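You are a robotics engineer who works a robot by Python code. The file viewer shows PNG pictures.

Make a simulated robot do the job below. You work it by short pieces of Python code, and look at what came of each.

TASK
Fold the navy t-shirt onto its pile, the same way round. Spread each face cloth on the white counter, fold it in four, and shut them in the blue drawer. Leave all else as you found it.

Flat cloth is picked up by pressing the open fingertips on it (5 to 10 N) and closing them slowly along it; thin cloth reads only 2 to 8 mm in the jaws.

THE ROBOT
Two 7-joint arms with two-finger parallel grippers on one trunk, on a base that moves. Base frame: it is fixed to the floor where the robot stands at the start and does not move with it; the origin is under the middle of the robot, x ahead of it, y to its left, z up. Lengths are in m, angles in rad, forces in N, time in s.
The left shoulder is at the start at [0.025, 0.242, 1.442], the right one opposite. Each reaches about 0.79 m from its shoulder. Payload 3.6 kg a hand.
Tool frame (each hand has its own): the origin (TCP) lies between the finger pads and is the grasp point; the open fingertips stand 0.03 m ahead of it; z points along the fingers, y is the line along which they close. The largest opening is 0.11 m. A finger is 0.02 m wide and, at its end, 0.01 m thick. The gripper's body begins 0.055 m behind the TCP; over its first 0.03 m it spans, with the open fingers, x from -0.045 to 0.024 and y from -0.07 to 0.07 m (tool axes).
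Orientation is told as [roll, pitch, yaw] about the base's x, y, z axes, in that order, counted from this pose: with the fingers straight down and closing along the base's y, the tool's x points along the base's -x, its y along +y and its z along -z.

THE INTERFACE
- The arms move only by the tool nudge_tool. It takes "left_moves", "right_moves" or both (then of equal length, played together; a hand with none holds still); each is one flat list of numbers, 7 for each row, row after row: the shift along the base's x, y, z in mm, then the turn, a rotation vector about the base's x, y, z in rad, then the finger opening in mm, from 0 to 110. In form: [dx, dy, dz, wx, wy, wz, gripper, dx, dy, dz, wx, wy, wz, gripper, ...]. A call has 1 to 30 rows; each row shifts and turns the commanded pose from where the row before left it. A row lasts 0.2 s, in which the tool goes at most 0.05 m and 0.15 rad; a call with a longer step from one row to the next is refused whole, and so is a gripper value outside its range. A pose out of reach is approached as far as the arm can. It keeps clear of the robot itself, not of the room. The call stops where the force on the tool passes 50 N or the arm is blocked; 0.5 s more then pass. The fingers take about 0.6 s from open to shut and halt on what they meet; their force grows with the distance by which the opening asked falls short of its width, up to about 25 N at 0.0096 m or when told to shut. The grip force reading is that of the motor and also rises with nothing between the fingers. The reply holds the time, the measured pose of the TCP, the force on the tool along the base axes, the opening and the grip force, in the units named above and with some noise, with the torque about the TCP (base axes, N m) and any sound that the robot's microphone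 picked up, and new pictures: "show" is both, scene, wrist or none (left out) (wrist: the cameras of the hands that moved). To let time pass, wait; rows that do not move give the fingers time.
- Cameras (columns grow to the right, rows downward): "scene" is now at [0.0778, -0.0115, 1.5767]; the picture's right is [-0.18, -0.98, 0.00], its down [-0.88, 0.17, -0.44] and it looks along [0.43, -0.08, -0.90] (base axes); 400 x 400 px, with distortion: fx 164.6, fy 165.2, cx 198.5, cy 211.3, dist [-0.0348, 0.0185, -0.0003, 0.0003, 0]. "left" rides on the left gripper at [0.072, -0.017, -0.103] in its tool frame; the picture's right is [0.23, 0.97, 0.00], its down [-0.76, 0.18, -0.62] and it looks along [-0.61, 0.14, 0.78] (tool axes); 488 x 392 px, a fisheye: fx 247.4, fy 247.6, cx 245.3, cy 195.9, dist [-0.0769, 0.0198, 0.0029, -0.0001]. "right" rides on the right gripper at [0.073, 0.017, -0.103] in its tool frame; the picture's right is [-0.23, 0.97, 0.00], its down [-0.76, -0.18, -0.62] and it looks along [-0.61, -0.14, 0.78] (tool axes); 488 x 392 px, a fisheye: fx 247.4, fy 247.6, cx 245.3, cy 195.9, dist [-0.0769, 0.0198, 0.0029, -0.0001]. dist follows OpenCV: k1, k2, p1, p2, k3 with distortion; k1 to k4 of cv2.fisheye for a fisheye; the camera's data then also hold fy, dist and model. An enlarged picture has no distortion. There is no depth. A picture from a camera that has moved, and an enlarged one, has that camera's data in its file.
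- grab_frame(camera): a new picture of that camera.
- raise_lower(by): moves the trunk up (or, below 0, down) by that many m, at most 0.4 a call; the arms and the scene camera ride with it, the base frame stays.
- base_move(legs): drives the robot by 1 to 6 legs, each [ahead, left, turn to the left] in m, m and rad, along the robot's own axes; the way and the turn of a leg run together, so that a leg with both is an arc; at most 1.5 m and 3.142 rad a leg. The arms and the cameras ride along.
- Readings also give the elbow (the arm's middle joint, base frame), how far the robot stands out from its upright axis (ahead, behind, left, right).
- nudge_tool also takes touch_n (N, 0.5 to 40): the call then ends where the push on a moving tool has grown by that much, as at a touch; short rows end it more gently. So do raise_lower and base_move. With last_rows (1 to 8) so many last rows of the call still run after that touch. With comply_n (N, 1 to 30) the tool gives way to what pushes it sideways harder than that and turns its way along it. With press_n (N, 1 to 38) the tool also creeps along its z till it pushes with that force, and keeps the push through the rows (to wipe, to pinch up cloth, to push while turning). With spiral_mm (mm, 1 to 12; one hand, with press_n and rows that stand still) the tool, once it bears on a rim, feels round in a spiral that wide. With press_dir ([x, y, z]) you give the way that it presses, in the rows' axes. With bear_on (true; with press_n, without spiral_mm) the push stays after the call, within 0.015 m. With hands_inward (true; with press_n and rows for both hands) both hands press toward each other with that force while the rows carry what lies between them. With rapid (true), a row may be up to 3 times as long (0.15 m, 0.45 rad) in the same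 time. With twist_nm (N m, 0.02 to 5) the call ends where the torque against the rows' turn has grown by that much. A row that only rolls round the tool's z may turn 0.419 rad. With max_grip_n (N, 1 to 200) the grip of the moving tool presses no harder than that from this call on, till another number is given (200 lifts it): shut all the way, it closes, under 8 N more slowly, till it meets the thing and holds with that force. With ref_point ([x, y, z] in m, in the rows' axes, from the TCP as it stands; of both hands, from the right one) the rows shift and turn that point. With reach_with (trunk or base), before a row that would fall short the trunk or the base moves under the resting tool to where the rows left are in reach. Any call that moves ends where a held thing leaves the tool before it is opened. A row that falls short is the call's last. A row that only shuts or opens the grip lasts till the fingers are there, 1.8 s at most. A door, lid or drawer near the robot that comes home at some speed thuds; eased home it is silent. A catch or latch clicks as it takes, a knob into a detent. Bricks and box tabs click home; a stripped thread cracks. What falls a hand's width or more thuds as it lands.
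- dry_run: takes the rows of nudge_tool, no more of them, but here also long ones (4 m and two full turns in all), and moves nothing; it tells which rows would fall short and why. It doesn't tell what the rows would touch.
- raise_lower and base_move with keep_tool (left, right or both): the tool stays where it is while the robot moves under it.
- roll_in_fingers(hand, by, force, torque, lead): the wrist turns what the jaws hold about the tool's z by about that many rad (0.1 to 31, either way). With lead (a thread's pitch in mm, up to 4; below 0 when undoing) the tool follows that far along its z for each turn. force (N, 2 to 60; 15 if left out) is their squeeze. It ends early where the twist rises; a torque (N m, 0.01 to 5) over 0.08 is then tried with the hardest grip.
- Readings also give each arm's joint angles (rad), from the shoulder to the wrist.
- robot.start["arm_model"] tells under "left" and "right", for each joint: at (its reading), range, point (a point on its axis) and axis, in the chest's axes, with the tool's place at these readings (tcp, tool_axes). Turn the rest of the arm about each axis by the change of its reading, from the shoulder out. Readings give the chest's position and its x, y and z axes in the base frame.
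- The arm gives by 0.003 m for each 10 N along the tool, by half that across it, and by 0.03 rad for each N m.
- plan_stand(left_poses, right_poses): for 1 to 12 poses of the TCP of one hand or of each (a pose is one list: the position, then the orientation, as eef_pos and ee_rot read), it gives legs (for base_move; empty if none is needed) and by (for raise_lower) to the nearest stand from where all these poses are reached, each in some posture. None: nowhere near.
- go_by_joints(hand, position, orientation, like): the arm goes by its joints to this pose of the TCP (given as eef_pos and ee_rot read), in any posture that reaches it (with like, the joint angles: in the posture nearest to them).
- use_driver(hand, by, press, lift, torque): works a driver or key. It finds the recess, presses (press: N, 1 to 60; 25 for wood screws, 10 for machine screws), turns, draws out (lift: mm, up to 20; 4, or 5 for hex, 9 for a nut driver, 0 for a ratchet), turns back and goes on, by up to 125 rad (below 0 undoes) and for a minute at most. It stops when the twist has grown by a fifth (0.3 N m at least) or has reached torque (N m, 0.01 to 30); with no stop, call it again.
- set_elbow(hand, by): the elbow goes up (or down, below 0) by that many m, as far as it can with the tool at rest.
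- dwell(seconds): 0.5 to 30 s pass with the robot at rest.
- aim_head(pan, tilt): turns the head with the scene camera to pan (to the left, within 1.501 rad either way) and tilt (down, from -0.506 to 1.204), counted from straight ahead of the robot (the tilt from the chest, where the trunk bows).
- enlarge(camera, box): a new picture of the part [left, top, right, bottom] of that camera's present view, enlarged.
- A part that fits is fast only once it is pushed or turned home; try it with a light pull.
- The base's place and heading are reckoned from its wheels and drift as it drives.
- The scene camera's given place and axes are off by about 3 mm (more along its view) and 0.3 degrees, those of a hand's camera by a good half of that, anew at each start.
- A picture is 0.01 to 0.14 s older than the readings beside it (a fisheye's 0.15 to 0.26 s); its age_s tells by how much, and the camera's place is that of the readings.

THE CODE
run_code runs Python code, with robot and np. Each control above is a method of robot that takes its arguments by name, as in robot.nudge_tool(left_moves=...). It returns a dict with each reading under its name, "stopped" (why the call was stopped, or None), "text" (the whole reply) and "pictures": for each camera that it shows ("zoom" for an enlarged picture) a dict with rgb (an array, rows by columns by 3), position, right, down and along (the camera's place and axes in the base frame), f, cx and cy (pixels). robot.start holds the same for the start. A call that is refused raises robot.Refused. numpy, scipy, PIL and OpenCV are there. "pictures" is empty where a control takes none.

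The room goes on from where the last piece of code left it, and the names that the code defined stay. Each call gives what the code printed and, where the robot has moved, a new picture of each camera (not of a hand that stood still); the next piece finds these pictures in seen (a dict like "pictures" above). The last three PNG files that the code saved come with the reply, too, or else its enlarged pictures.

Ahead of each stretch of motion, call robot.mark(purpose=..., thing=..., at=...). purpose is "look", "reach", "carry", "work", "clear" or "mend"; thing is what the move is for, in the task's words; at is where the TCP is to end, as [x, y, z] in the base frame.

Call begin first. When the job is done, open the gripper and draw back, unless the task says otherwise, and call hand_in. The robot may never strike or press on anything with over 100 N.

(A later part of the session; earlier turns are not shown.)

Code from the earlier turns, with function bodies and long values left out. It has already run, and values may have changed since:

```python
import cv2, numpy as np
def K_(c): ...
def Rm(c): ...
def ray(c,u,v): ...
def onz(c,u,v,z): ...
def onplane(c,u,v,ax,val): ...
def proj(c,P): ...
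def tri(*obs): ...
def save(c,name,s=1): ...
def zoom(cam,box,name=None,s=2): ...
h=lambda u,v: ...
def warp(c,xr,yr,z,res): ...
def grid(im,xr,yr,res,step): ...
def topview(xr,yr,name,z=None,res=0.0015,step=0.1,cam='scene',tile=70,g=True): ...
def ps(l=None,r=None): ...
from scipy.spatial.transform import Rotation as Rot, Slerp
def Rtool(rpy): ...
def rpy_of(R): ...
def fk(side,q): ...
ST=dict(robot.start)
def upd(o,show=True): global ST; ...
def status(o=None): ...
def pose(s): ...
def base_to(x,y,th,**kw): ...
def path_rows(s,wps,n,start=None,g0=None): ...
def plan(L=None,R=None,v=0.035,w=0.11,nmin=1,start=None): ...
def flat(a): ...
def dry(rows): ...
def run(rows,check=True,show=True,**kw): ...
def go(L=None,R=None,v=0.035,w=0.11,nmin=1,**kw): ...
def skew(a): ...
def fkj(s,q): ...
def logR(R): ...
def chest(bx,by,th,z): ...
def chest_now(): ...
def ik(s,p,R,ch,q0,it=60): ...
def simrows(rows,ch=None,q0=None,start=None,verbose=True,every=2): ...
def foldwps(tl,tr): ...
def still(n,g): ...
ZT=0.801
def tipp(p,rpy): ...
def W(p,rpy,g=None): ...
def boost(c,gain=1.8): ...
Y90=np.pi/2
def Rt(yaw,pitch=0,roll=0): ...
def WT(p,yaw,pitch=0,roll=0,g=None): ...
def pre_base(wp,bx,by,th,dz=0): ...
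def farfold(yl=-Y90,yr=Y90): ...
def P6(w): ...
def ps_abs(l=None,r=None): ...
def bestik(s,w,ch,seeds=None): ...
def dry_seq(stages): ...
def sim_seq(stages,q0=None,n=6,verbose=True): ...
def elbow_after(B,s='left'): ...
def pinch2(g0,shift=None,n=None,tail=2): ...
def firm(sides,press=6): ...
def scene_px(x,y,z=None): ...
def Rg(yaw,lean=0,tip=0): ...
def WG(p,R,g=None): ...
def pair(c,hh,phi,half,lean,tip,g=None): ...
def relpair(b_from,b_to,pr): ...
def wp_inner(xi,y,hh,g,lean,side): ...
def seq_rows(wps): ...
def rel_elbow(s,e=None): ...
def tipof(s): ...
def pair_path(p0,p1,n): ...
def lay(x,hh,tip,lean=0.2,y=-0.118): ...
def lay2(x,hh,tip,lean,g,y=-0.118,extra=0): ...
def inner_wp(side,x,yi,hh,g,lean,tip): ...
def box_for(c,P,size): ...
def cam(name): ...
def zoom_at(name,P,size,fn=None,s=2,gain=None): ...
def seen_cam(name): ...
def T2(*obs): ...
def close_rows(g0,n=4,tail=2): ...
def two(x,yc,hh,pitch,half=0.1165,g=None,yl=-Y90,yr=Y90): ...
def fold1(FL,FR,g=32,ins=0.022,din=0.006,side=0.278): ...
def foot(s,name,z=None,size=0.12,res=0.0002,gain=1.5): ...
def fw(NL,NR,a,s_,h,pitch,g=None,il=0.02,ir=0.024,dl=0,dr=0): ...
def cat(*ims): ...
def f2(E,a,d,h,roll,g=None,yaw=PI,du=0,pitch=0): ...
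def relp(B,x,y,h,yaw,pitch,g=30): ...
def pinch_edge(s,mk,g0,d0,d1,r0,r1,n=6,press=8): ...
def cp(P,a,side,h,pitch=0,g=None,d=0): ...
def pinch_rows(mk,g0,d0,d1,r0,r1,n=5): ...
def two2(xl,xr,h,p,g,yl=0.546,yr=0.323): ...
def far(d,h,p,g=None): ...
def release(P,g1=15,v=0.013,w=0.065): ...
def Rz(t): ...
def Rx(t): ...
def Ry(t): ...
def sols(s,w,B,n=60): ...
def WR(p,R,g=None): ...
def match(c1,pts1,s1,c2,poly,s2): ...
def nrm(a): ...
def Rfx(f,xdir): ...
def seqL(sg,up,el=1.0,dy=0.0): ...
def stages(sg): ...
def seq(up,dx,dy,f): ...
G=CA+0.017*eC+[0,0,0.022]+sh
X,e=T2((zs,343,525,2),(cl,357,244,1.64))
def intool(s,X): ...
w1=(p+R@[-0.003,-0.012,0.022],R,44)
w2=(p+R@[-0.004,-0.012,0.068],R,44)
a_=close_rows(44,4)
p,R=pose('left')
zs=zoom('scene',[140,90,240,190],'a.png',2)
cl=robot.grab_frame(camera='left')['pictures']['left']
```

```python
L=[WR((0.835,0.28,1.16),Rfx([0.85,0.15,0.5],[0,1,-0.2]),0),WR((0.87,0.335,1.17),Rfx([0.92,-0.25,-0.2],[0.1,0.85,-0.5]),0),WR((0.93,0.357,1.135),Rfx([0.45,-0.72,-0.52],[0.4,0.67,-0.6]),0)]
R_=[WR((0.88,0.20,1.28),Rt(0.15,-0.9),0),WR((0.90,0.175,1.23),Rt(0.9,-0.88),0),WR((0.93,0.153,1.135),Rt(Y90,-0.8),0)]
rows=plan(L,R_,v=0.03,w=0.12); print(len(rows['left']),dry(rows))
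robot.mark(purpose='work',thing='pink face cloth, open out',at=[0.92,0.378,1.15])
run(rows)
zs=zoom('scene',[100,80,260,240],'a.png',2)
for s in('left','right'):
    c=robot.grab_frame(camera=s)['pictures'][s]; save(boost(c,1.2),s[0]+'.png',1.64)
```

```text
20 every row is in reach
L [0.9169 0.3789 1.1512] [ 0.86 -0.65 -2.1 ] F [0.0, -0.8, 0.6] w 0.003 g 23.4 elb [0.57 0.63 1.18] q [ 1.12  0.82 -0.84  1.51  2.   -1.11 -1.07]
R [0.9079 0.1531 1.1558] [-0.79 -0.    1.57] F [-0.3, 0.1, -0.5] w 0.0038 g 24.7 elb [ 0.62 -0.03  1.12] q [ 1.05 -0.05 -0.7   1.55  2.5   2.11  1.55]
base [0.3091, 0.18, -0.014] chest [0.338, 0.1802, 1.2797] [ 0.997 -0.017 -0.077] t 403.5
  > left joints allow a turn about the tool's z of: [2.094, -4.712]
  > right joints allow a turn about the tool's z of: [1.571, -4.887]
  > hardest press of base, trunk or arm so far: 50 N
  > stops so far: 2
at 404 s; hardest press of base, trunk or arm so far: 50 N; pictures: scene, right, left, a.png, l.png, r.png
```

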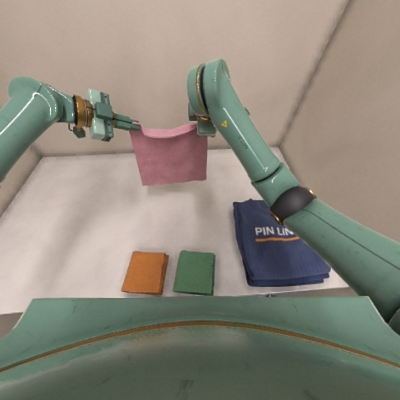

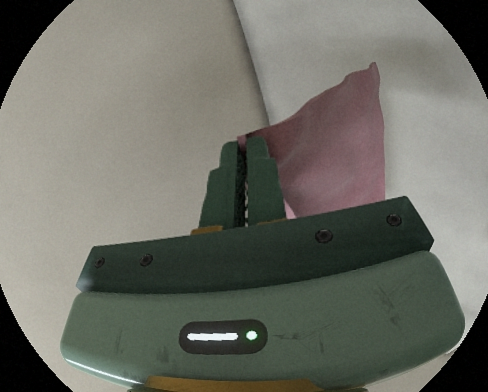

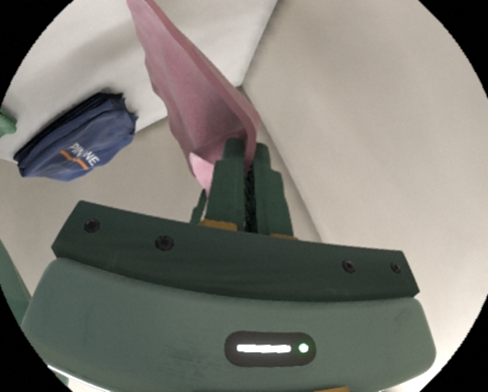

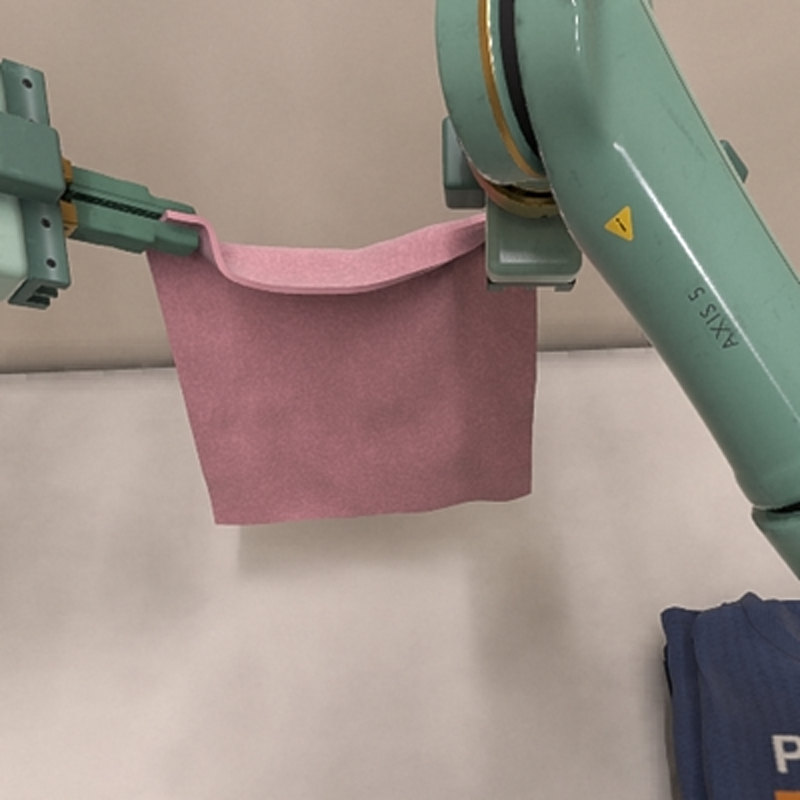

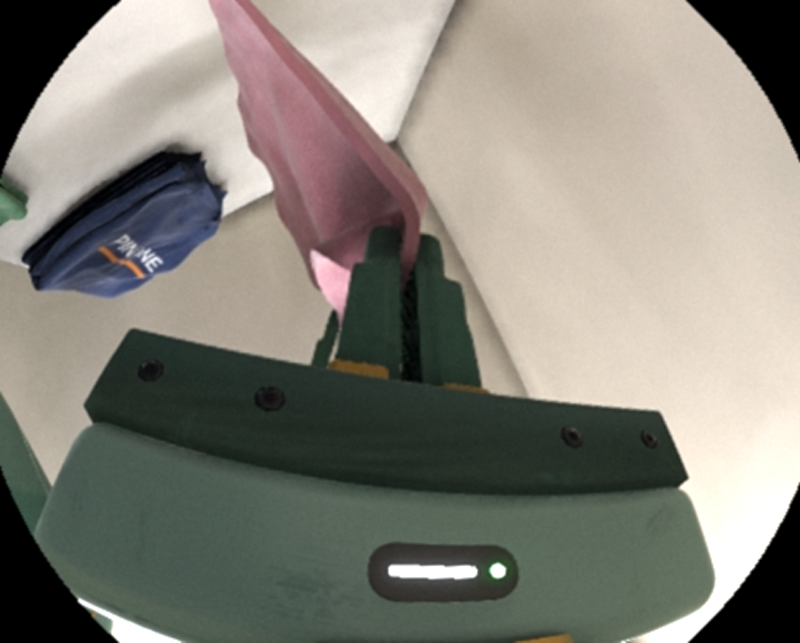

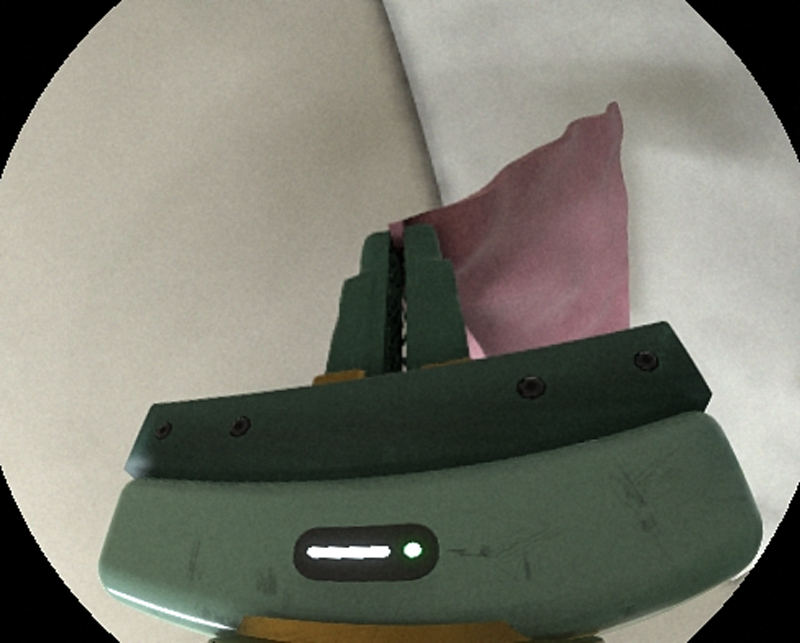

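```python
yl,yr=0.357,0.13
RLe=Rz(-0.9)@Rt(-Y90,-0.6); RL0=pose('left')[1]; RLm=Slerp([0,1],Rot.from_matrix([RL0,RLe]))(0.45).as_matrix()
L=[WG((0.96,yl+0.002,0.278),RL0,0),WG((0.83,yl,0.145),RLm,0),WG((0.695,yl,0.018),RLe,0)]
R_=[WT((0.96,yr+0.004,0.275),Y90,-0.8,g=0),WT((0.83,yr,0.143),Y90,-0.72,g=0),WT((0.695,yr,0.016),Y90,-0.6,g=0)]
rows=plan(L,R_,v=0.024,w=0.08); print(len(rows['left']),dry(rows))
robot.mark(purpose='work',thing='pink face cloth, spread',at=[float(x) for x in L[-1][0]])
run(rows)
topview((0.62,1.02),(0.05,0.45),'a.png',res=0.0005,step=0.05,z=ZT+0.003)
for s in('left','right'):
    c=robot.grab_frame(camera=s)['pictures'][s]; save(boost(c,1.1),s[0]+'.png',1.64)
```

```text
19 every row is in reach
L [0.6836 0.3705 0.8438] [ 0.59 -0.   -2.47] F [-0.1, -1.2, 0.7] w 0.003 g 23.3 elb [0.44 0.66 1.1 ] q [ 0.4   0.97 -1.04  1.98  0.96 -0.83 -1.3 ]
R [0.6776 0.1301 0.8421] [-0.6   0.    1.57] F [-0.1, 0.6, -0.4] w 0.0038 g 24.8 elb [ 0.37 -0.08  0.97] q [ 0.08  0.12 -0.82  1.87  2.29  1.64  1.9 ]
base [0.3091, 0.18, -0.014] chest [0.3378, 0.1801, 1.2802] [ 0.997 -0.017 -0.077] t 411.1
  > left joints allow a turn about the tool's z of: [3.142, -5.061]
  > right joints allow a turn about the tool's z of: [0.698, -5.934]
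  > hardest press of base, trunk or arm so far: 50 N
  > stops so far: 2
at 411 s; hardest press of base, trunk or arm so far: 50 N; pictures: scene, right, left, a.png, l.png, r.png
```

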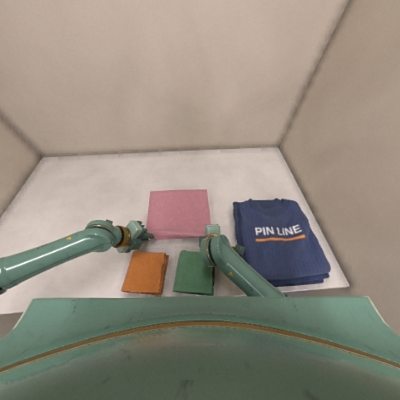

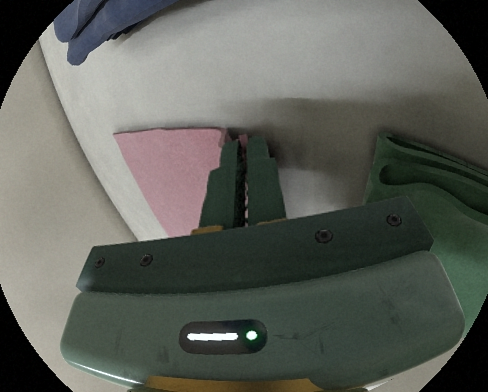

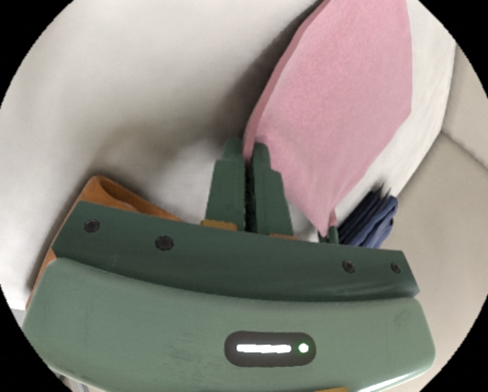

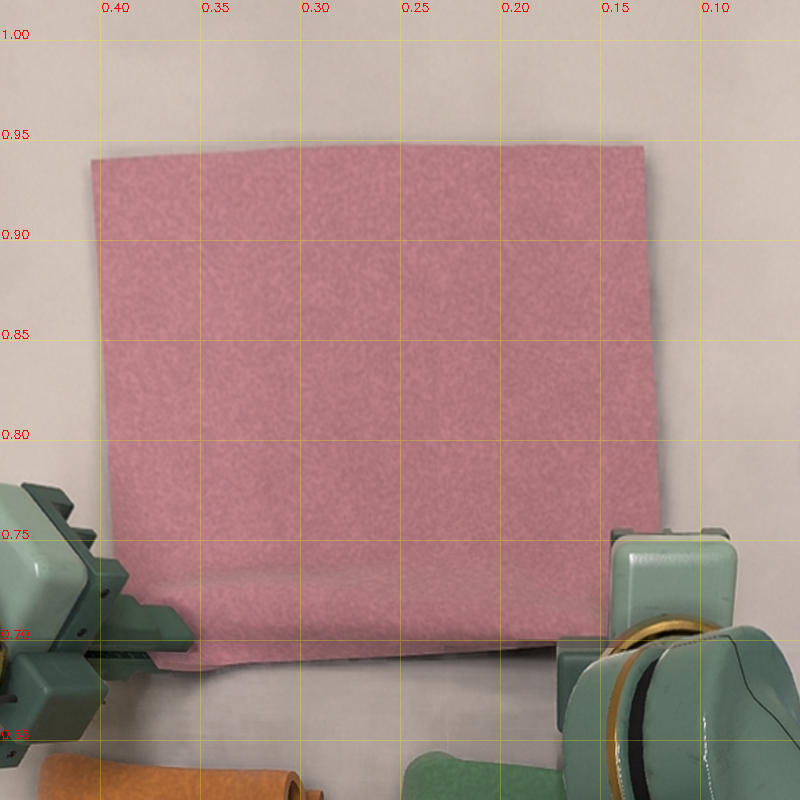

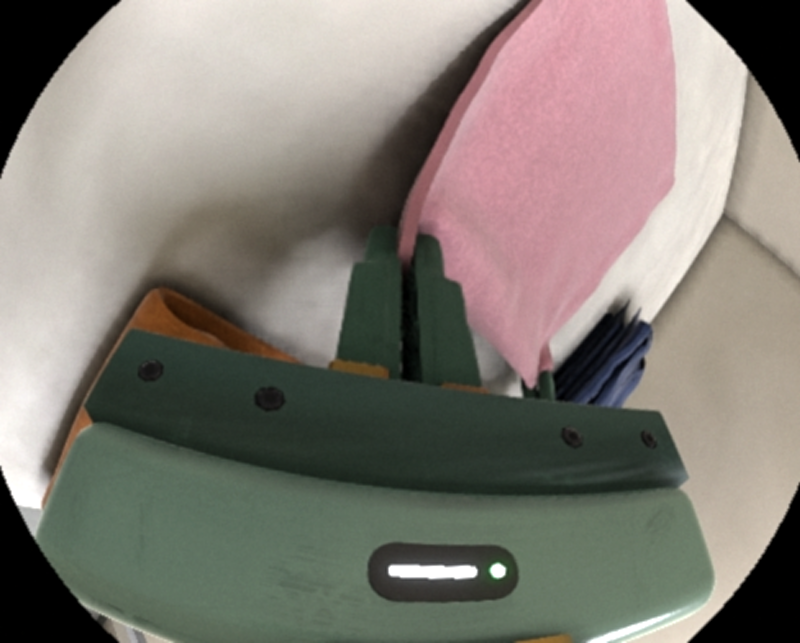

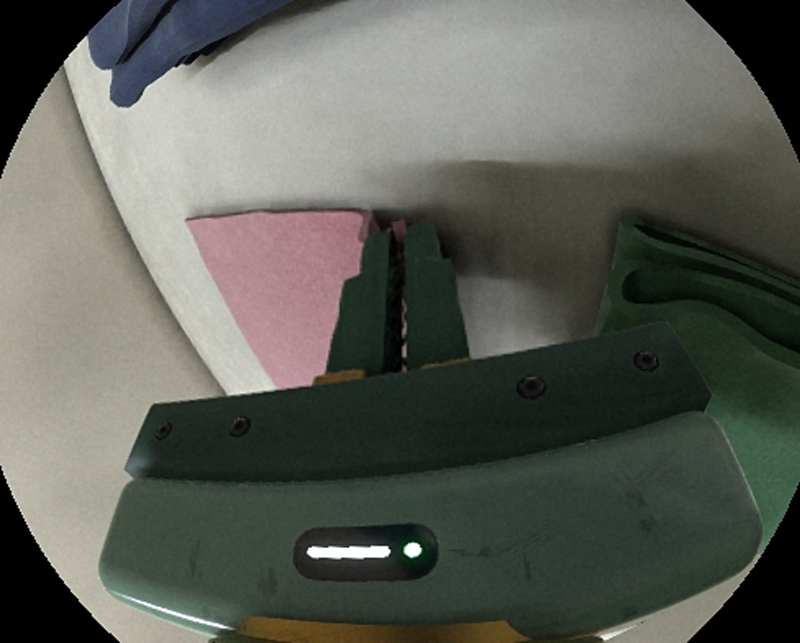

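```python
dL=np.array([-0.62,0.78])
P=[(WG((*(np.array([0.695,yl])+0.004*dL),0.02),RLe,16),WT((0.692,yr,0.019),Y90,-0.6,g=16)),
   (WG((*(np.array([0.695,yl])+0.024*dL),0.03),RLe,20),WT((0.676,yr,0.028),Y90,-0.56,g=20)),
   (WG((*(np.array([0.695,yl])+0.03*dL),0.075),Rz(-0.7)@Rt(-Y90,-0.5),26),WT((0.678,yr,0.07),Y90,-0.45,g=26))]
rows=release(P); print(dry(rows))
robot.mark(purpose='clear',thing='pink face cloth',at=[float(x) for x in P[-1][0][0]])
run(rows)
topview((0.62,1.02),(0.05,0.45),'a.png',res=0.0005,step=0.05,z=ZT+0.003)
for s in('left','right'):
    c=robot.grab_frame(camera=s)['pictures'][s]; save(boost(c,1.1),s[0]+'.png',1.64)
```

```text
every row is in reach
L [0.6655 0.3904 0.9022] [ 0.5   0.   -2.27] F [-0.2, -0.4, 0.6] w 0.0262 g 0.0 elb [0.43 0.68 1.12] q [ 0.38  1.07 -0.95  2.24  0.95 -1.16 -0.85]
R [0.6655 0.1299 0.8982] [-0.45 -0.    1.57] F [-0.3, -0.2, -0.4] w 0.0267 g 0.2 elb [ 0.41 -0.08  0.97] q [ 0.19  0.12 -0.83  2.04  2.24  2.12  1.63]
base [0.3091, 0.18, -0.014] chest [0.3378, 0.1802, 1.2797] [ 0.997 -0.017 -0.077] t 414.1
  > left joints allow a turn about the tool's z of: [2.443, -4.538]
  > right joints allow a turn about the tool's z of: [0.698, -5.411]
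  > hardest press of base, trunk or arm so far: 50 N
  > stops so far: 2
at 414 s; hardest press of base, trunk or arm so far: 50 N; pictures: scene, right, left, a.png, l.png, r.png
```

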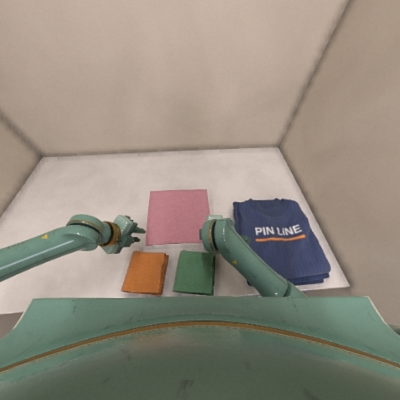

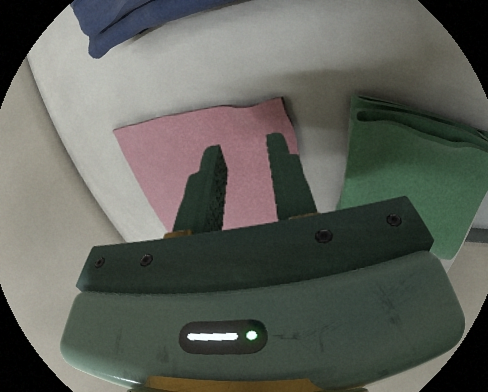

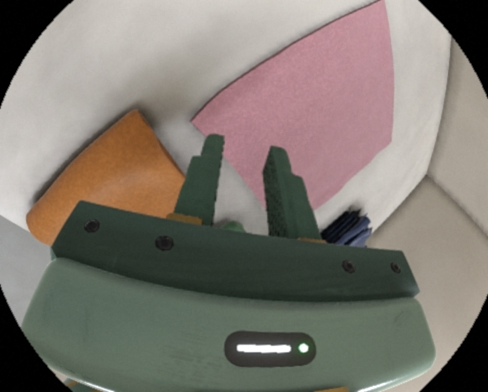

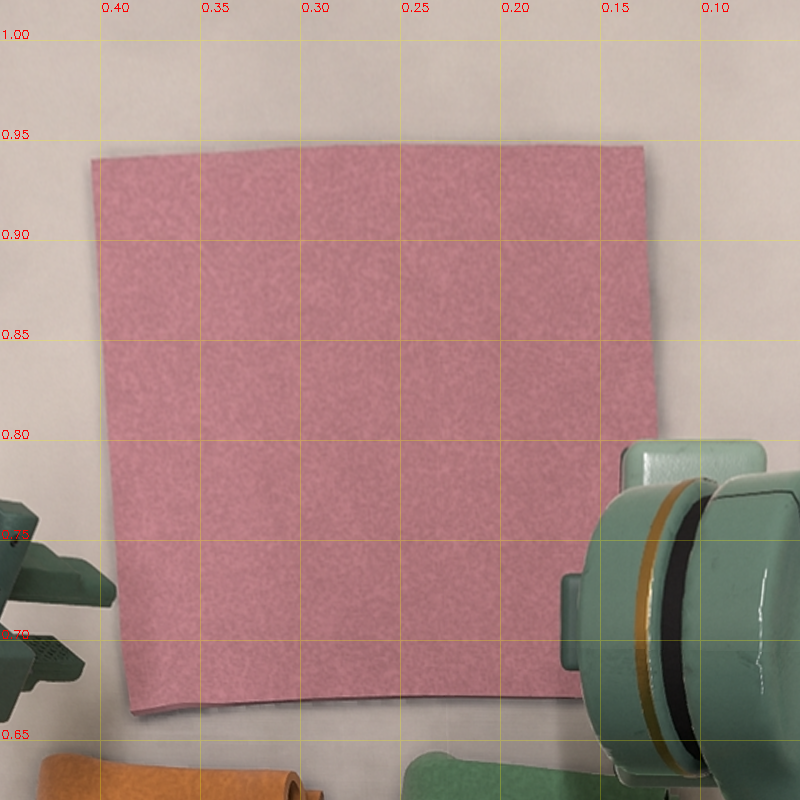

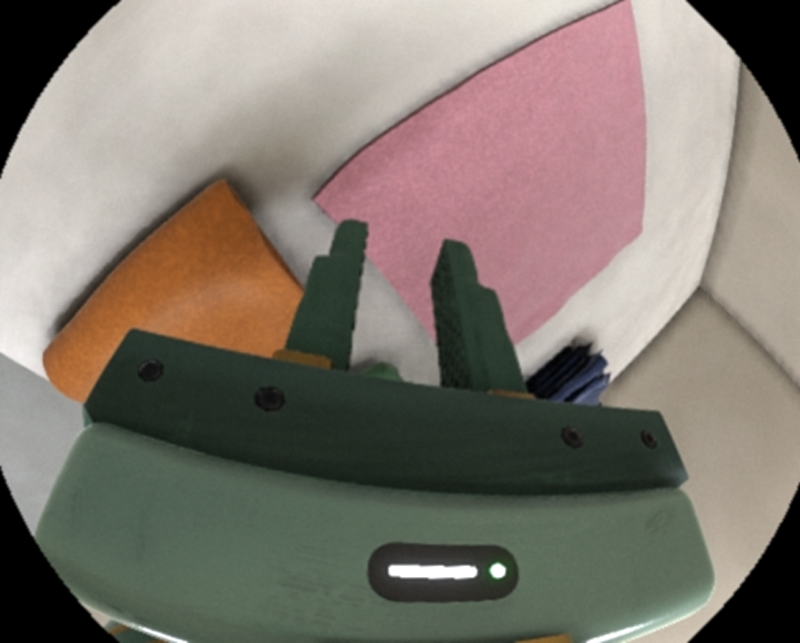

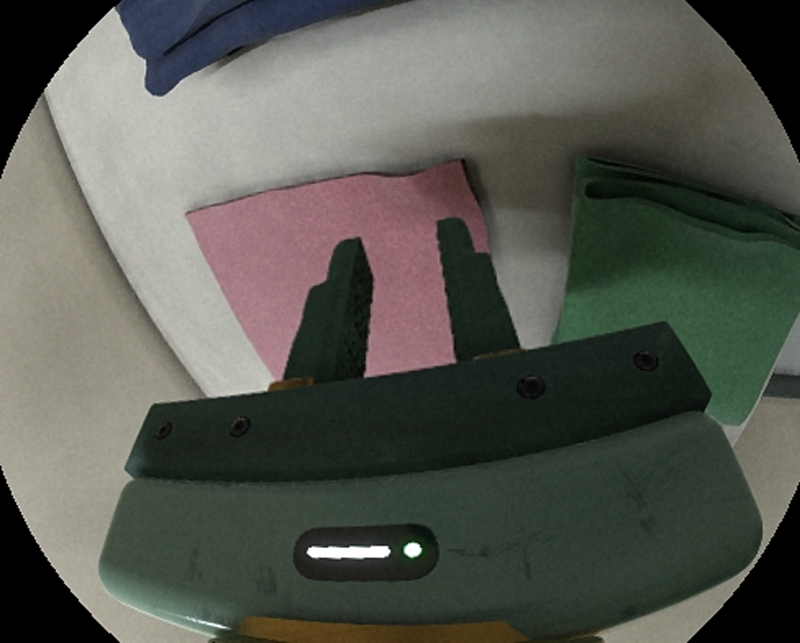

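```python
a=0.035; u=np.array([np.cos(a),np.sin(a)]); v=np.array([-u[1],u[0]])
FL=np.array([0.940,0.404]); FR=np.array([0.947,0.129]); QL=FL-0.02*v; QR=FR+0.02*v-[0.0005,0]
for B in[(0.318,0.255,0.02,1.18),(0.318,0.255,0.02,1.195),(0.315,0.255,0.02,1.165)]:
    st=[(B,*far(-0.04,0.12,-0.1)),(B,*far(-0.013,0.01,0.07)),(B,*far(-0.015,0.0,0.07)),(B,*far(-0.022,0.0,0.12)),(B,*far(-0.14,0.11,-0.33)),(B,*far(-0.25,0.02,-0.62)),(B,*far(-0.275,0.03,-0.58)),(B,*far(-0.275,0.07,-0.42))]
    print(B,dry_seq(st)[:330].replace('\n',' '))
    if B[3]==1.18: _=sim_seq(st)
```

```text
(0.318, 0.255, 0.02, 1.18) every row is in reach
l 0 err 0.000 q [ 1.33  0.3  -1.04  1.33  1.81 -2.23  0.08] elb [0.67 0.57 1.07] rel elb [ 0.32  0.31 -0.06] rel wr [0.51 0.12 0.04]
l 1 err 0.000 q [ 1.3   0.04 -1.    0.64  1.55 -1.93 -0.45] elb [0.68 0.49 1.06] rel elb [ 0.33  0.23 -0.07] rel wr [ 0.59  0.12 -0.06]
l 2 err 0.000 q [ 1.29  0.04 -1.01  0.62  1.53 -1.9  -0.47] elb [0.67 0.49 1.06] rel elb [ 0.32  0.23 -0.07] rel wr [ 0.59  0.12 -0.07]
l 3 err 0.000 q [ 1.3   0.01 -1.    0.56  1.57 -1.94 -0.48] elb [0.68 0.48 1.06] rel elb [ 0.32  0.22 -0.07] rel wr [ 0.59  0.12 -0.07]
l 4 err 0.000 q [ 1.16  0.52 -1.11  2.02  1.67 -2.27  0.49] elb [0.63 0.64 1.04] rel elb [ 0.28  0.37 -0.1 ] rel wr [ 0.37  0.11 -0.01]
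l 5 err 0.000 q [ 0.78  0.61 -1.41  2.37  0.88 -2.21  0.68] elb [0.54 0.66 0.96] rel elb [ 0.21  0.4  -0.19] rel wr [ 0.22  0.11 -0.15]
l 6 err 0.000 q [ 0.72  0.59 -1.38  2.44  0.99 -2.37  0.77] elb [0.54 0.65 0.95] rel elb [ 0.21  0.39 -0.2 ] rel wr [ 0.2   0.11 -0.14]
l 7 err 0.000 q [ 0.83  0.54 -1.21  2.47  1.6  -2.68  1.02] elb [0.57 0.64 0.96] rel elb [ 0.23  0.38 -0.18] rel wr [ 0.22  0.11 -0.08]
r 0 err 0.000 q [ 1.11  0.11 -0.59  1.33  2.57  2.68  1.02] elb [0.66 0.   1.02] rel elb [ 0.31 -0.26 -0.12] rel wr [ 0.51 -0.12  0.04]
r 1 err 0.000 q [ 1.17 -0.13 -0.3   0.64  2.62  2.12  1.11] elb [0.67 0.07 1.04] rel elb [ 0.31 -0.19 -0.1 ] rel wr [ 0.59 -0.12 -0.06]
r 2 err 0.000 q [ 1.15 -0.13 -0.29  0.62  2.62  2.08  1.13] elb [0.67 0.07 1.03] rel elb [ 0.31 -0.19 -0.1 ] rel wr [ 0.59 -0.12 -0.07]
r 3 err 0.000 q [ 1.19 -0.14 -0.29  0.56  2.63  2.1   1.11] elb [0.67 0.07 1.04] rel elb [ 0.32 -0.19 -0.09] rel wr [ 0.6  -0.12 -0.07]
r 4 err 0.000 q [ 0.83  0.3  -0.69  2.03  2.39  2.83  1.17] elb [ 0.6  -0.06  0.95] rel elb [ 0.26 -0.32 -0.19] rel wr [ 0.37 -0.12 -0.01]
r 5 err 0.000 q [ 0.07  0.29 -0.69  2.39  2.21  2.05  1.55] elb [ 0.39 -0.06  0.87] rel elb [ 0.06 -0.31 -0.3 ] rel wr [ 0.22 -0.12 -0.15]
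r 6 err 0.000 q [ 0.06  0.3  -0.73  2.46  2.12  2.2   1.48] elb [ 0.39 -0.06  0.87] rel elb [ 0.06 -0.31 -0.3 ] rel wr [ 0.2  -0.12 -0.14]
r 7 err 0.003 q [ 0.07 -0.1  -0.5   2.48  1.52  2.83  0.54] elb [0.39 0.06 0.87] rel elb [ 0.07 -0.2  -0.31] rel wr [ 0.23 -0.12 -0.08]
(0.318, 0.255, 0.02, 1.195) every row is in reach
(0.315, 0.255, 0.02, 1.165) right hand would fall short: row 8 (row 8: joint 4 at its end (1 is at the shoulder); short by 0.032 m and 0.122 rad; the last pose is in reach with the trunk moved by 0.05 m; with reach_with the robot looks for a place from which the rows are in reach)
at 414 s; hardest press of base, trunk or arm so far: 50 N; pictures: scene
```

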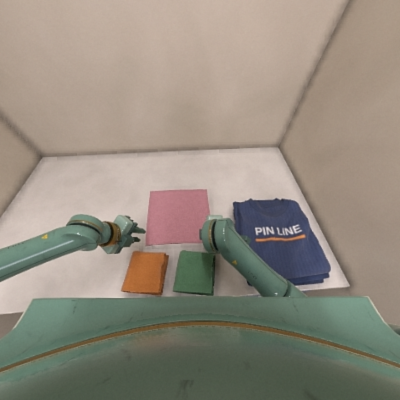

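```python
B=(0.318,0.255,0.02,1.193); dz=B[3]-ST['chest position'][2]
hl,hr=far(-0.05,0.05,-0.1,30)
pl,pr=pre_base(hl,*B[:3],dz),pre_base(hr,*B[:3],dz)
rows=plan([pl],[pr],v=0.042,w=0.12); print(len(rows['left']),dry(rows))
hv=far(-0.0135,0.011,0.07,30)
robot.mark(purpose='reach',thing='pink face cloth, far corners',at=[float(x) for x in hv[0][0]])
run(rows,show=False)
base_to(*B[:3])
upd(robot.raise_lower(by=B[3]-ST['chest position'][2]),False)
topview((0.62,1.02),(0.05,0.45),'b.png',res=0.0005,step=0.05,z=ZT+0.003)
rows=plan([hv[0]],[hv[1]],v=0.02); print(dry(rows))
run(rows)
save(cat(foot('left',None,gain=1.0),foot('right',None,gain=1.2)),'a.png')
```

```text
7 every row is in reach
L [0.8888 0.3815 0.967 ] [ 0.1   0.   -1.54] F [-0.4, 0.0, 0.4] w 0.0292 g 0.0 elb [0.64 0.55 1.14] q [ 1.12  0.23 -1.01  1.16  1.52 -2.   -0.17]
R [0.8941 0.1476 0.9678] [-0.1  0.   1.6] F [-0.6, 0.0, -0.2] w 0.0297 g 0.0 elb [0.61 0.05 1.08] q [ 0.88 -0.06 -0.35  1.16  2.47  2.33  1.06]
base [0.3171, 0.2516, 0.018] chest [0.3479, 0.2554, 1.2799] [ 0.997  0.019 -0.078] t 417.5
  > hardest press of base, trunk or arm so far: 50 N
  > stops so far: 2
every row is in reach
L [0.9294 0.3839 0.8409] [-0.07 -0.   -1.54] F [-0.6, 0.0, 0.2] w 0.0292 g 0.0 elb [0.68 0.49 1.07] q [ 1.28  0.04 -1.02  0.61  1.54 -1.88 -0.48]
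R [0.9346 0.149  0.8405] [ 0.08 -0.    1.6 ] F [-0.3, -0.7, -0.2] w 0.0297 g 0.1 elb [0.67 0.1  1.06] q [ 1.16 -0.28  0.21  0.56  2.15  2.02  1.01]
base [0.317, 0.2516, 0.018] chest [0.3707, 0.2548, 1.1936] [ 0.99   0.018 -0.142] t 420.5
  > left joints allow a turn about the tool's z of: [2.443, -3.491]
  > right joints allow a turn about the tool's z of: [1.92, -4.189]
  > hardest press of base, trunk or arm so far: 50 N
  > stops so far: 2
at 420 s; hardest press of base, trunk or arm so far: 50 N; pictures: scene, right, left, b.png, a.png
```

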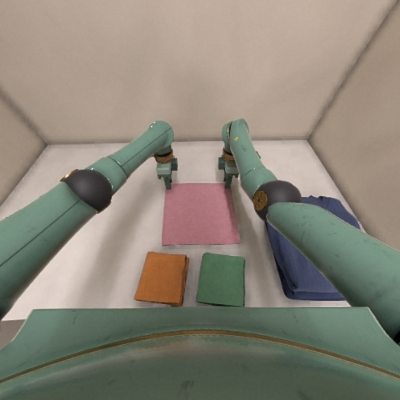

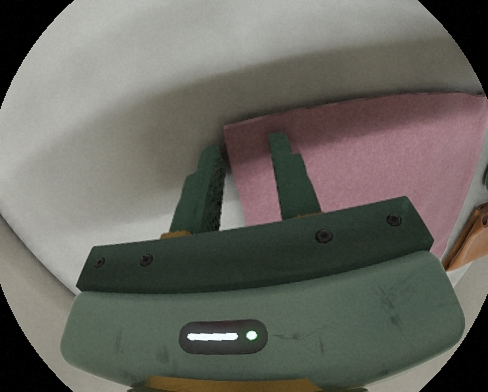

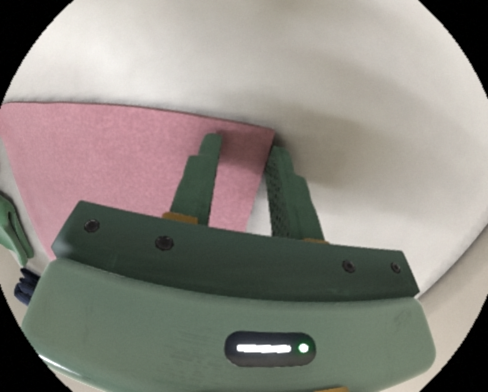

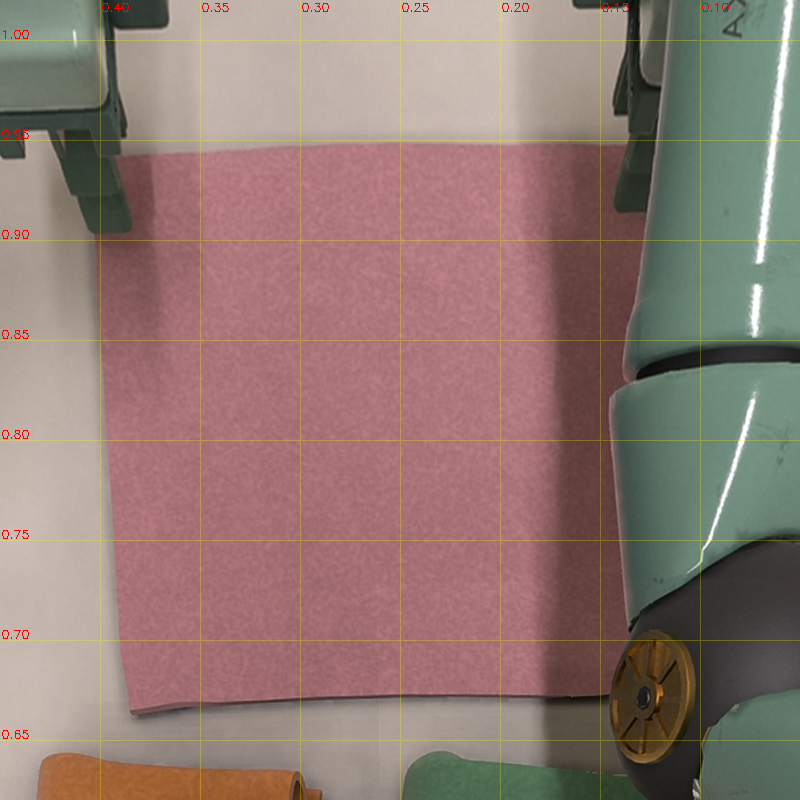

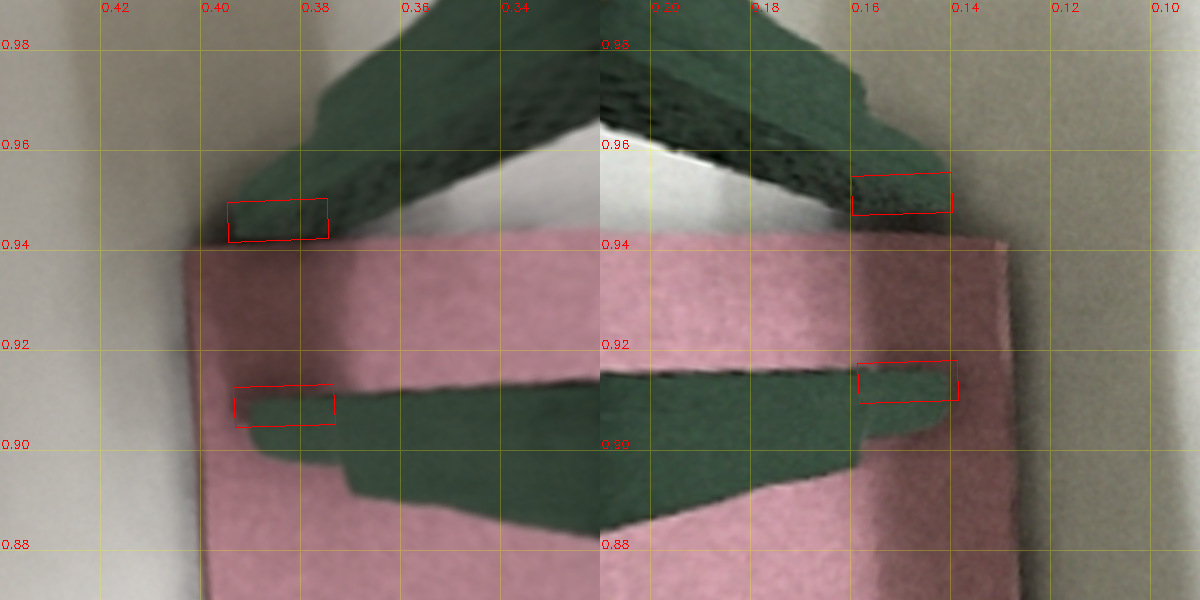

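```python
robot.mark(purpose='work',thing='pink face cloth, pinch far corners',at=[0.925,0.384,0.833])
r={}
for s,d in(('left',2),('right',-1)):
    a_=still(6,30); a_[0,:2]=d*u; a_[0,2]=-4; r[s]=a_
run(r,check=False,press_n=7,show=False)
print([ (ST[s+'_force'],ST[s+'_wrist_torque'],round(tipof(s)[2]-ZT,4)) for s in('left','right')])
rows={s:pinch_rows(lambda d,p,g:cp(Q,a,s,0,p,g,d),30,-0.015,-0.022,0.07,0.12) for s,Q in(('left',QL),('right',QR))}
run(rows,check=False,press_n=7,show=False); firm(['left','right']); status()
save(cat(boost(zoom('left',[160,70,340,250]),1.1),boost(zoom('right',[160,70,340,250]),1.5)),'a.png',1.3)
topview((0.62,1.02),(0.05,0.45),'b.png',res=0.0005,step=0.05,z=ZT+0.003)
```

```text
[([-0.4, 0.6, 7.4], [0.05, -0.12, 0.0], np.float64(0.0034)), ([-0.5, -0.7, 8.0], [0.12, -0.04, 0.03], np.float64(-0.0003))]
L [0.9263 0.3836 0.834 ] [-0.11 -0.   -1.54] F [0.4, -0.1, 6.7] w 0.0043 g 25.0 elb [0.68 0.47 1.08] q [ 1.3  -0.02 -1.01  0.46  1.54 -1.86 -0.56]
R [0.9283 0.1494 0.8304] [0.12 0.   1.6 ] F [1.5, -0.7, 6.9] w 0.0043 g 25.4 elb [0.67 0.1  1.07] q [ 1.2  -0.27  0.24  0.44  2.16  1.97  1.05]
base [0.3171, 0.2516, 0.018] chest [0.3699, 0.2548, 1.1935] [ 0.99   0.018 -0.141] t 423.4
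at 423 s; hardest press of base, trunk or arm so far: 50 N; pictures: scene, right, left, a.png, b.png
```

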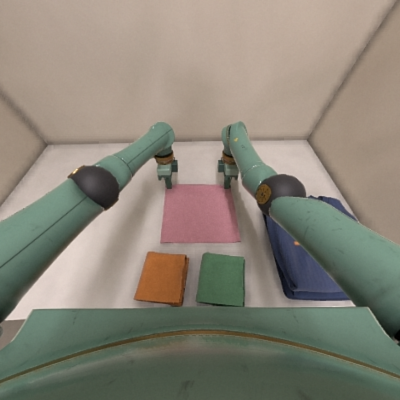

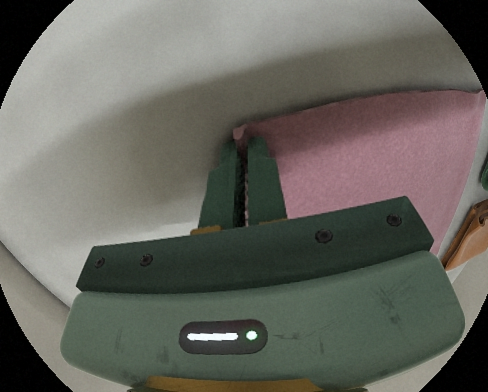

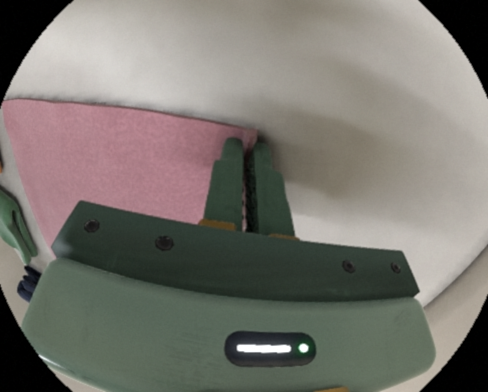

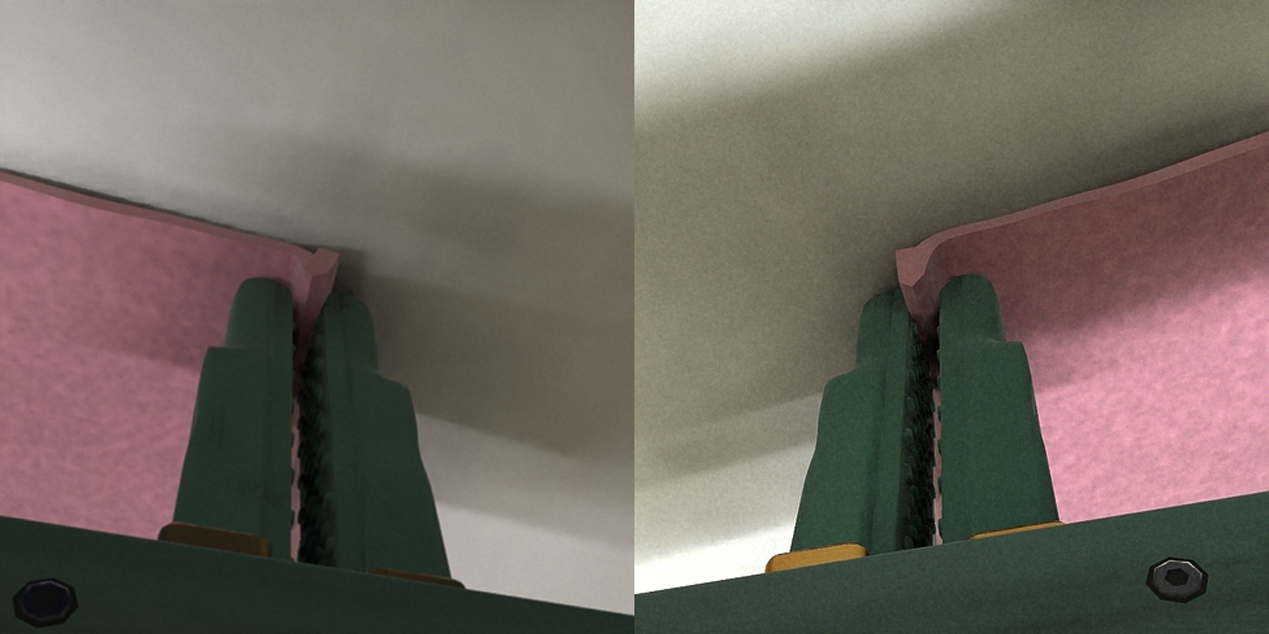

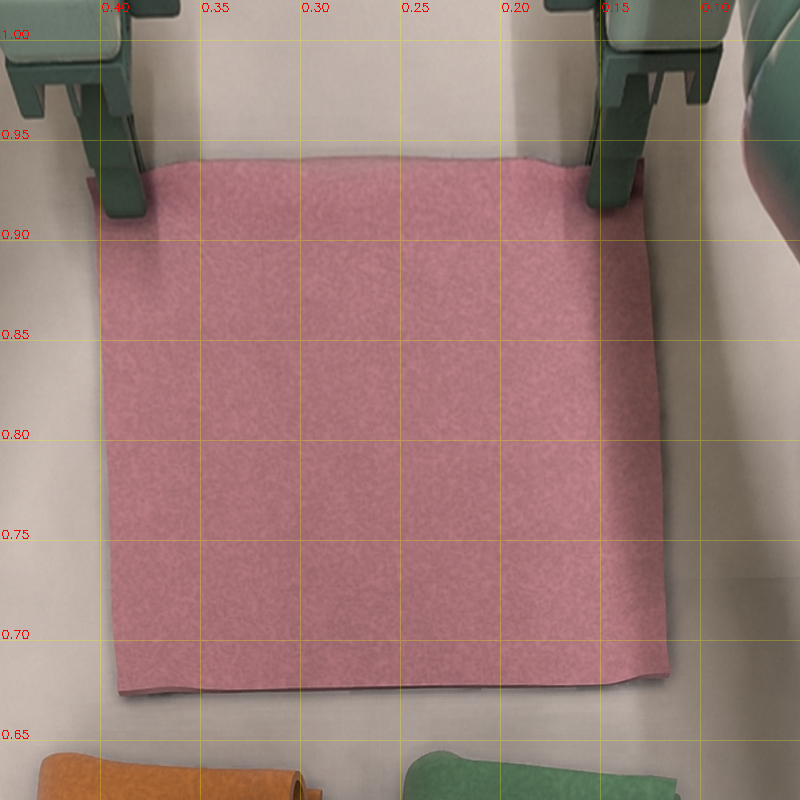

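```python
NL=np.array([0.673,0.391]); NR=np.array([0.679,0.116]); a=0.035
u=np.array([np.cos(a),np.sin(a)]); v=np.array([-u[1],u[0]])
P=[fw(NL,NR,a,*x,g=0,il=il,ir=ir,dl=dl) for x,il,ir,dl in(((0.227,0.026,0.0),0.017,0.024,0.003),((0.148,0.105,-0.35),0.019,0.023,0.002))]
Q=[fw(NL,NR,a,*x,g=0,il=il,ir=ir,dl=dl) for x,il,ir,dl in(((0.075,0.068,-0.52),0.019,0.022,0),((0.029,0.021,-0.64),0.019,0.022,-0.002))]
rows=plan([p[0] for p in P],[p[1] for p in P],v=0.02,w=0.07); print(dry(rows)); _=simrows(rows,every=20)
robot.mark(purpose='work',thing='pink face cloth, first fold',at=[float(x) for x in Q[-1][0][0]])
run(rows)
upd(robot.raise_lower(by=1.275-ST['chest position'][2],keep_tool='both'))
rows=plan([p[0] for p in Q],[p[1] for p in Q],v=0.02,w=0.07); print(dry(rows)); _=simrows(rows,every=3)
```

```text
every row is in reach
l 0 [0.92 0.38 0.84] err 0.000 q [ 1.25  0.07 -1.01  0.71  1.56 -1.93 -0.42] elb [0.67 0.5  1.06]
l 7 [0.81 0.38 0.93] err 0.000 q [ 1.11  0.5  -1.11  1.92  1.54 -2.17  0.36] elb [0.63 0.63 1.04]
r 0 [0.92 0.15 0.84] err 0.000 q [ 1.08 -0.29  0.18  0.71  2.1   2.13  0.93] elb [0.65 0.1  1.04]
r 7 [0.82 0.14 0.93] err 0.000 q [ 0.52 -0.32 -0.16  1.94  1.67  2.69  0.46] elb [0.53 0.12 0.93]
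L [0.8125 0.3772 0.9311] [ 0.34  0.   -1.53] F [-0.4, -0.4, 0.5] w 0.0041 g 25.2 elb [0.63 0.63 1.04] q [ 1.12  0.5  -1.11  1.93  1.54 -2.17  0.37]
R [0.8159 0.1438 0.9306] [-0.34  0.    1.6 ] F [0.1, -0.3, -0.4] w 0.0041 g 24.9 elb [0.55 0.05 0.92] q [ 0.59 -0.08 -0.34  1.94  1.79  2.87  0.58]
base [0.3171, 0.2516, 0.018] chest [0.371, 0.2549, 1.193] [ 0.99   0.018 -0.143] t 425.5
  > left joints allow a turn about the tool's z of: [3.316, -2.618]
  > right joints allow a turn about the tool's z of: [0.524, -4.538]
  > hardest press of base, trunk or arm so far: 50 N
  > stops so far: 2
L [0.8125 0.3768 0.9305] [ 0.34 -0.   -1.53] F [-0.4, -0.3, 0.6] w 0.0041 g 24.9 elb [0.6  0.62 1.06] q [ 1.    0.48 -1.11  1.83  1.38 -2.04  0.23]
R [0.8153 0.1436 0.9305] [-0.34  0.    1.61] F [-0.2, -0.2, -0.4] w 0.0041 g 24.9 elb [0.51 0.08 0.96] q [ 0.46 -0.19 -0.24  1.85  2.01  2.44  0.8 ]
base [0.3171, 0.2516, 0.018] chest [0.3591, 0.2546, 1.2336] [ 0.994  0.018 -0.109] t 426.9
  > right hand out of reach, approached as far as the arm can: row 1
  > hardest press of base, trunk or arm so far: 50 N
  > stops so far: 2
every row is in reach
l 0 [0.8  0.38 0.93] err 0.000 q [ 0.97  0.49 -1.12  1.88  1.34 -2.04  0.26] elb [0.6  0.63 1.06]
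l 3 [0.74 0.37 0.9 ] err 0.000 q [ 0.82  0.57 -1.23  2.12  1.05 -2.02  0.41] elb [0.56 0.64 1.03]
l 6 [0.69 0.37 0.86] err 0.000 q [ 0.67  0.6  -1.38  2.19  0.68 -1.94  0.49] elb [0.52 0.65 1.  ]
l 7 [0.68 0.37 0.85] err 0.000 q [ 0.65  0.6  -1.41  2.18  0.61 -1.92  0.5 ] elb [0.52 0.65 1.  ]
r 0 [0.8  0.14 0.93] err 0.000 q [ 0.41 -0.2  -0.24  1.9   2.02  2.4   0.82] elb [0.5  0.08 0.95]
r 3 [0.74 0.14 0.9 ] err 0.000 q [ 0.09 -0.2  -0.3   2.14  2.14  2.05  1.  ] elb [0.4  0.08 0.93]
r 6 [0.7  0.14 0.86] err 0.000 q [-0.2  -0.15 -0.34  2.2   2.31  1.59  1.27] elb [0.32 0.07 0.93]
r 7 [0.69 0.14 0.85] err 0.000 q [-0.24 -0.14 -0.35  2.2   2.33  1.51  1.32] elb [0.3  0.06 0.93]
at 427 s; hardest press of base, trunk or arm so far: 50 N; pictures: scene, right, left
```

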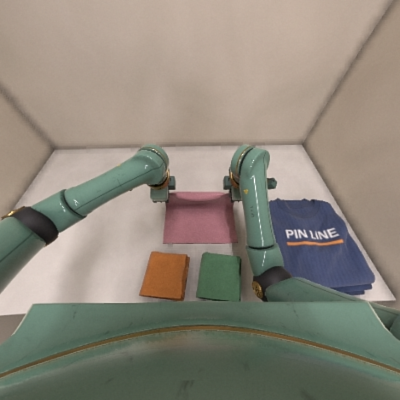

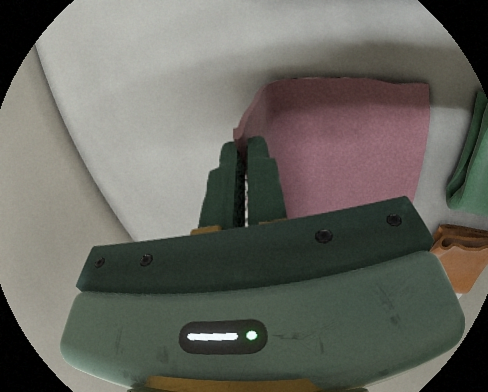

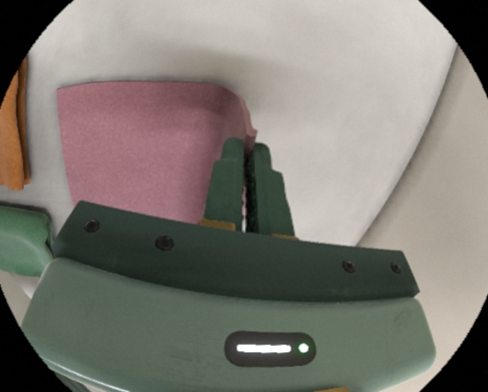

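```python
run(rows)
topview((0.62,1.02),(0.05,0.45),'a.png',res=0.0005,step=0.05,z=ZT+0.005)
zl=zoom('left',[150,70,350,230]); zr=zoom('right',[160,60,360,220])
save(cat(boost(zl,1.1),boost(zr,1.3)),'l.png',1.3)
```

```text
L [0.6817 0.3722 0.8476] [ 0.64  0.   -1.53] F [-0.3, -0.4, 1.0] w 0.0041 g 25.3 elb [0.51 0.65 1.  ] q [ 0.65  0.6  -1.41  2.18  0.61 -1.93  0.51]
R [0.6893 0.1382 0.8461] [-0.64 -0.    1.61] F [-0.1, -0.1, -1.1] w 0.0041 g 25.5 elb [0.32 0.03 0.93] q [-0.19 -0.02 -0.42  2.2   2.33  1.56  1.43]
base [0.3171, 0.2516, 0.018] chest [0.3588, 0.2545, 1.2339] [ 0.994  0.018 -0.109] t 429.0
  > left joints allow a turn about the tool's z of: [4.363, -3.491]
  > right joints allow a turn about the tool's z of: [0.0, -6.109]
  > hardest press of base, trunk or arm so far: 50 N
  > stops so far: 2
at 429 s; hardest press of base, trunk or arm so far: 50 N; pictures: scene, right, left, a.png, l.png
```

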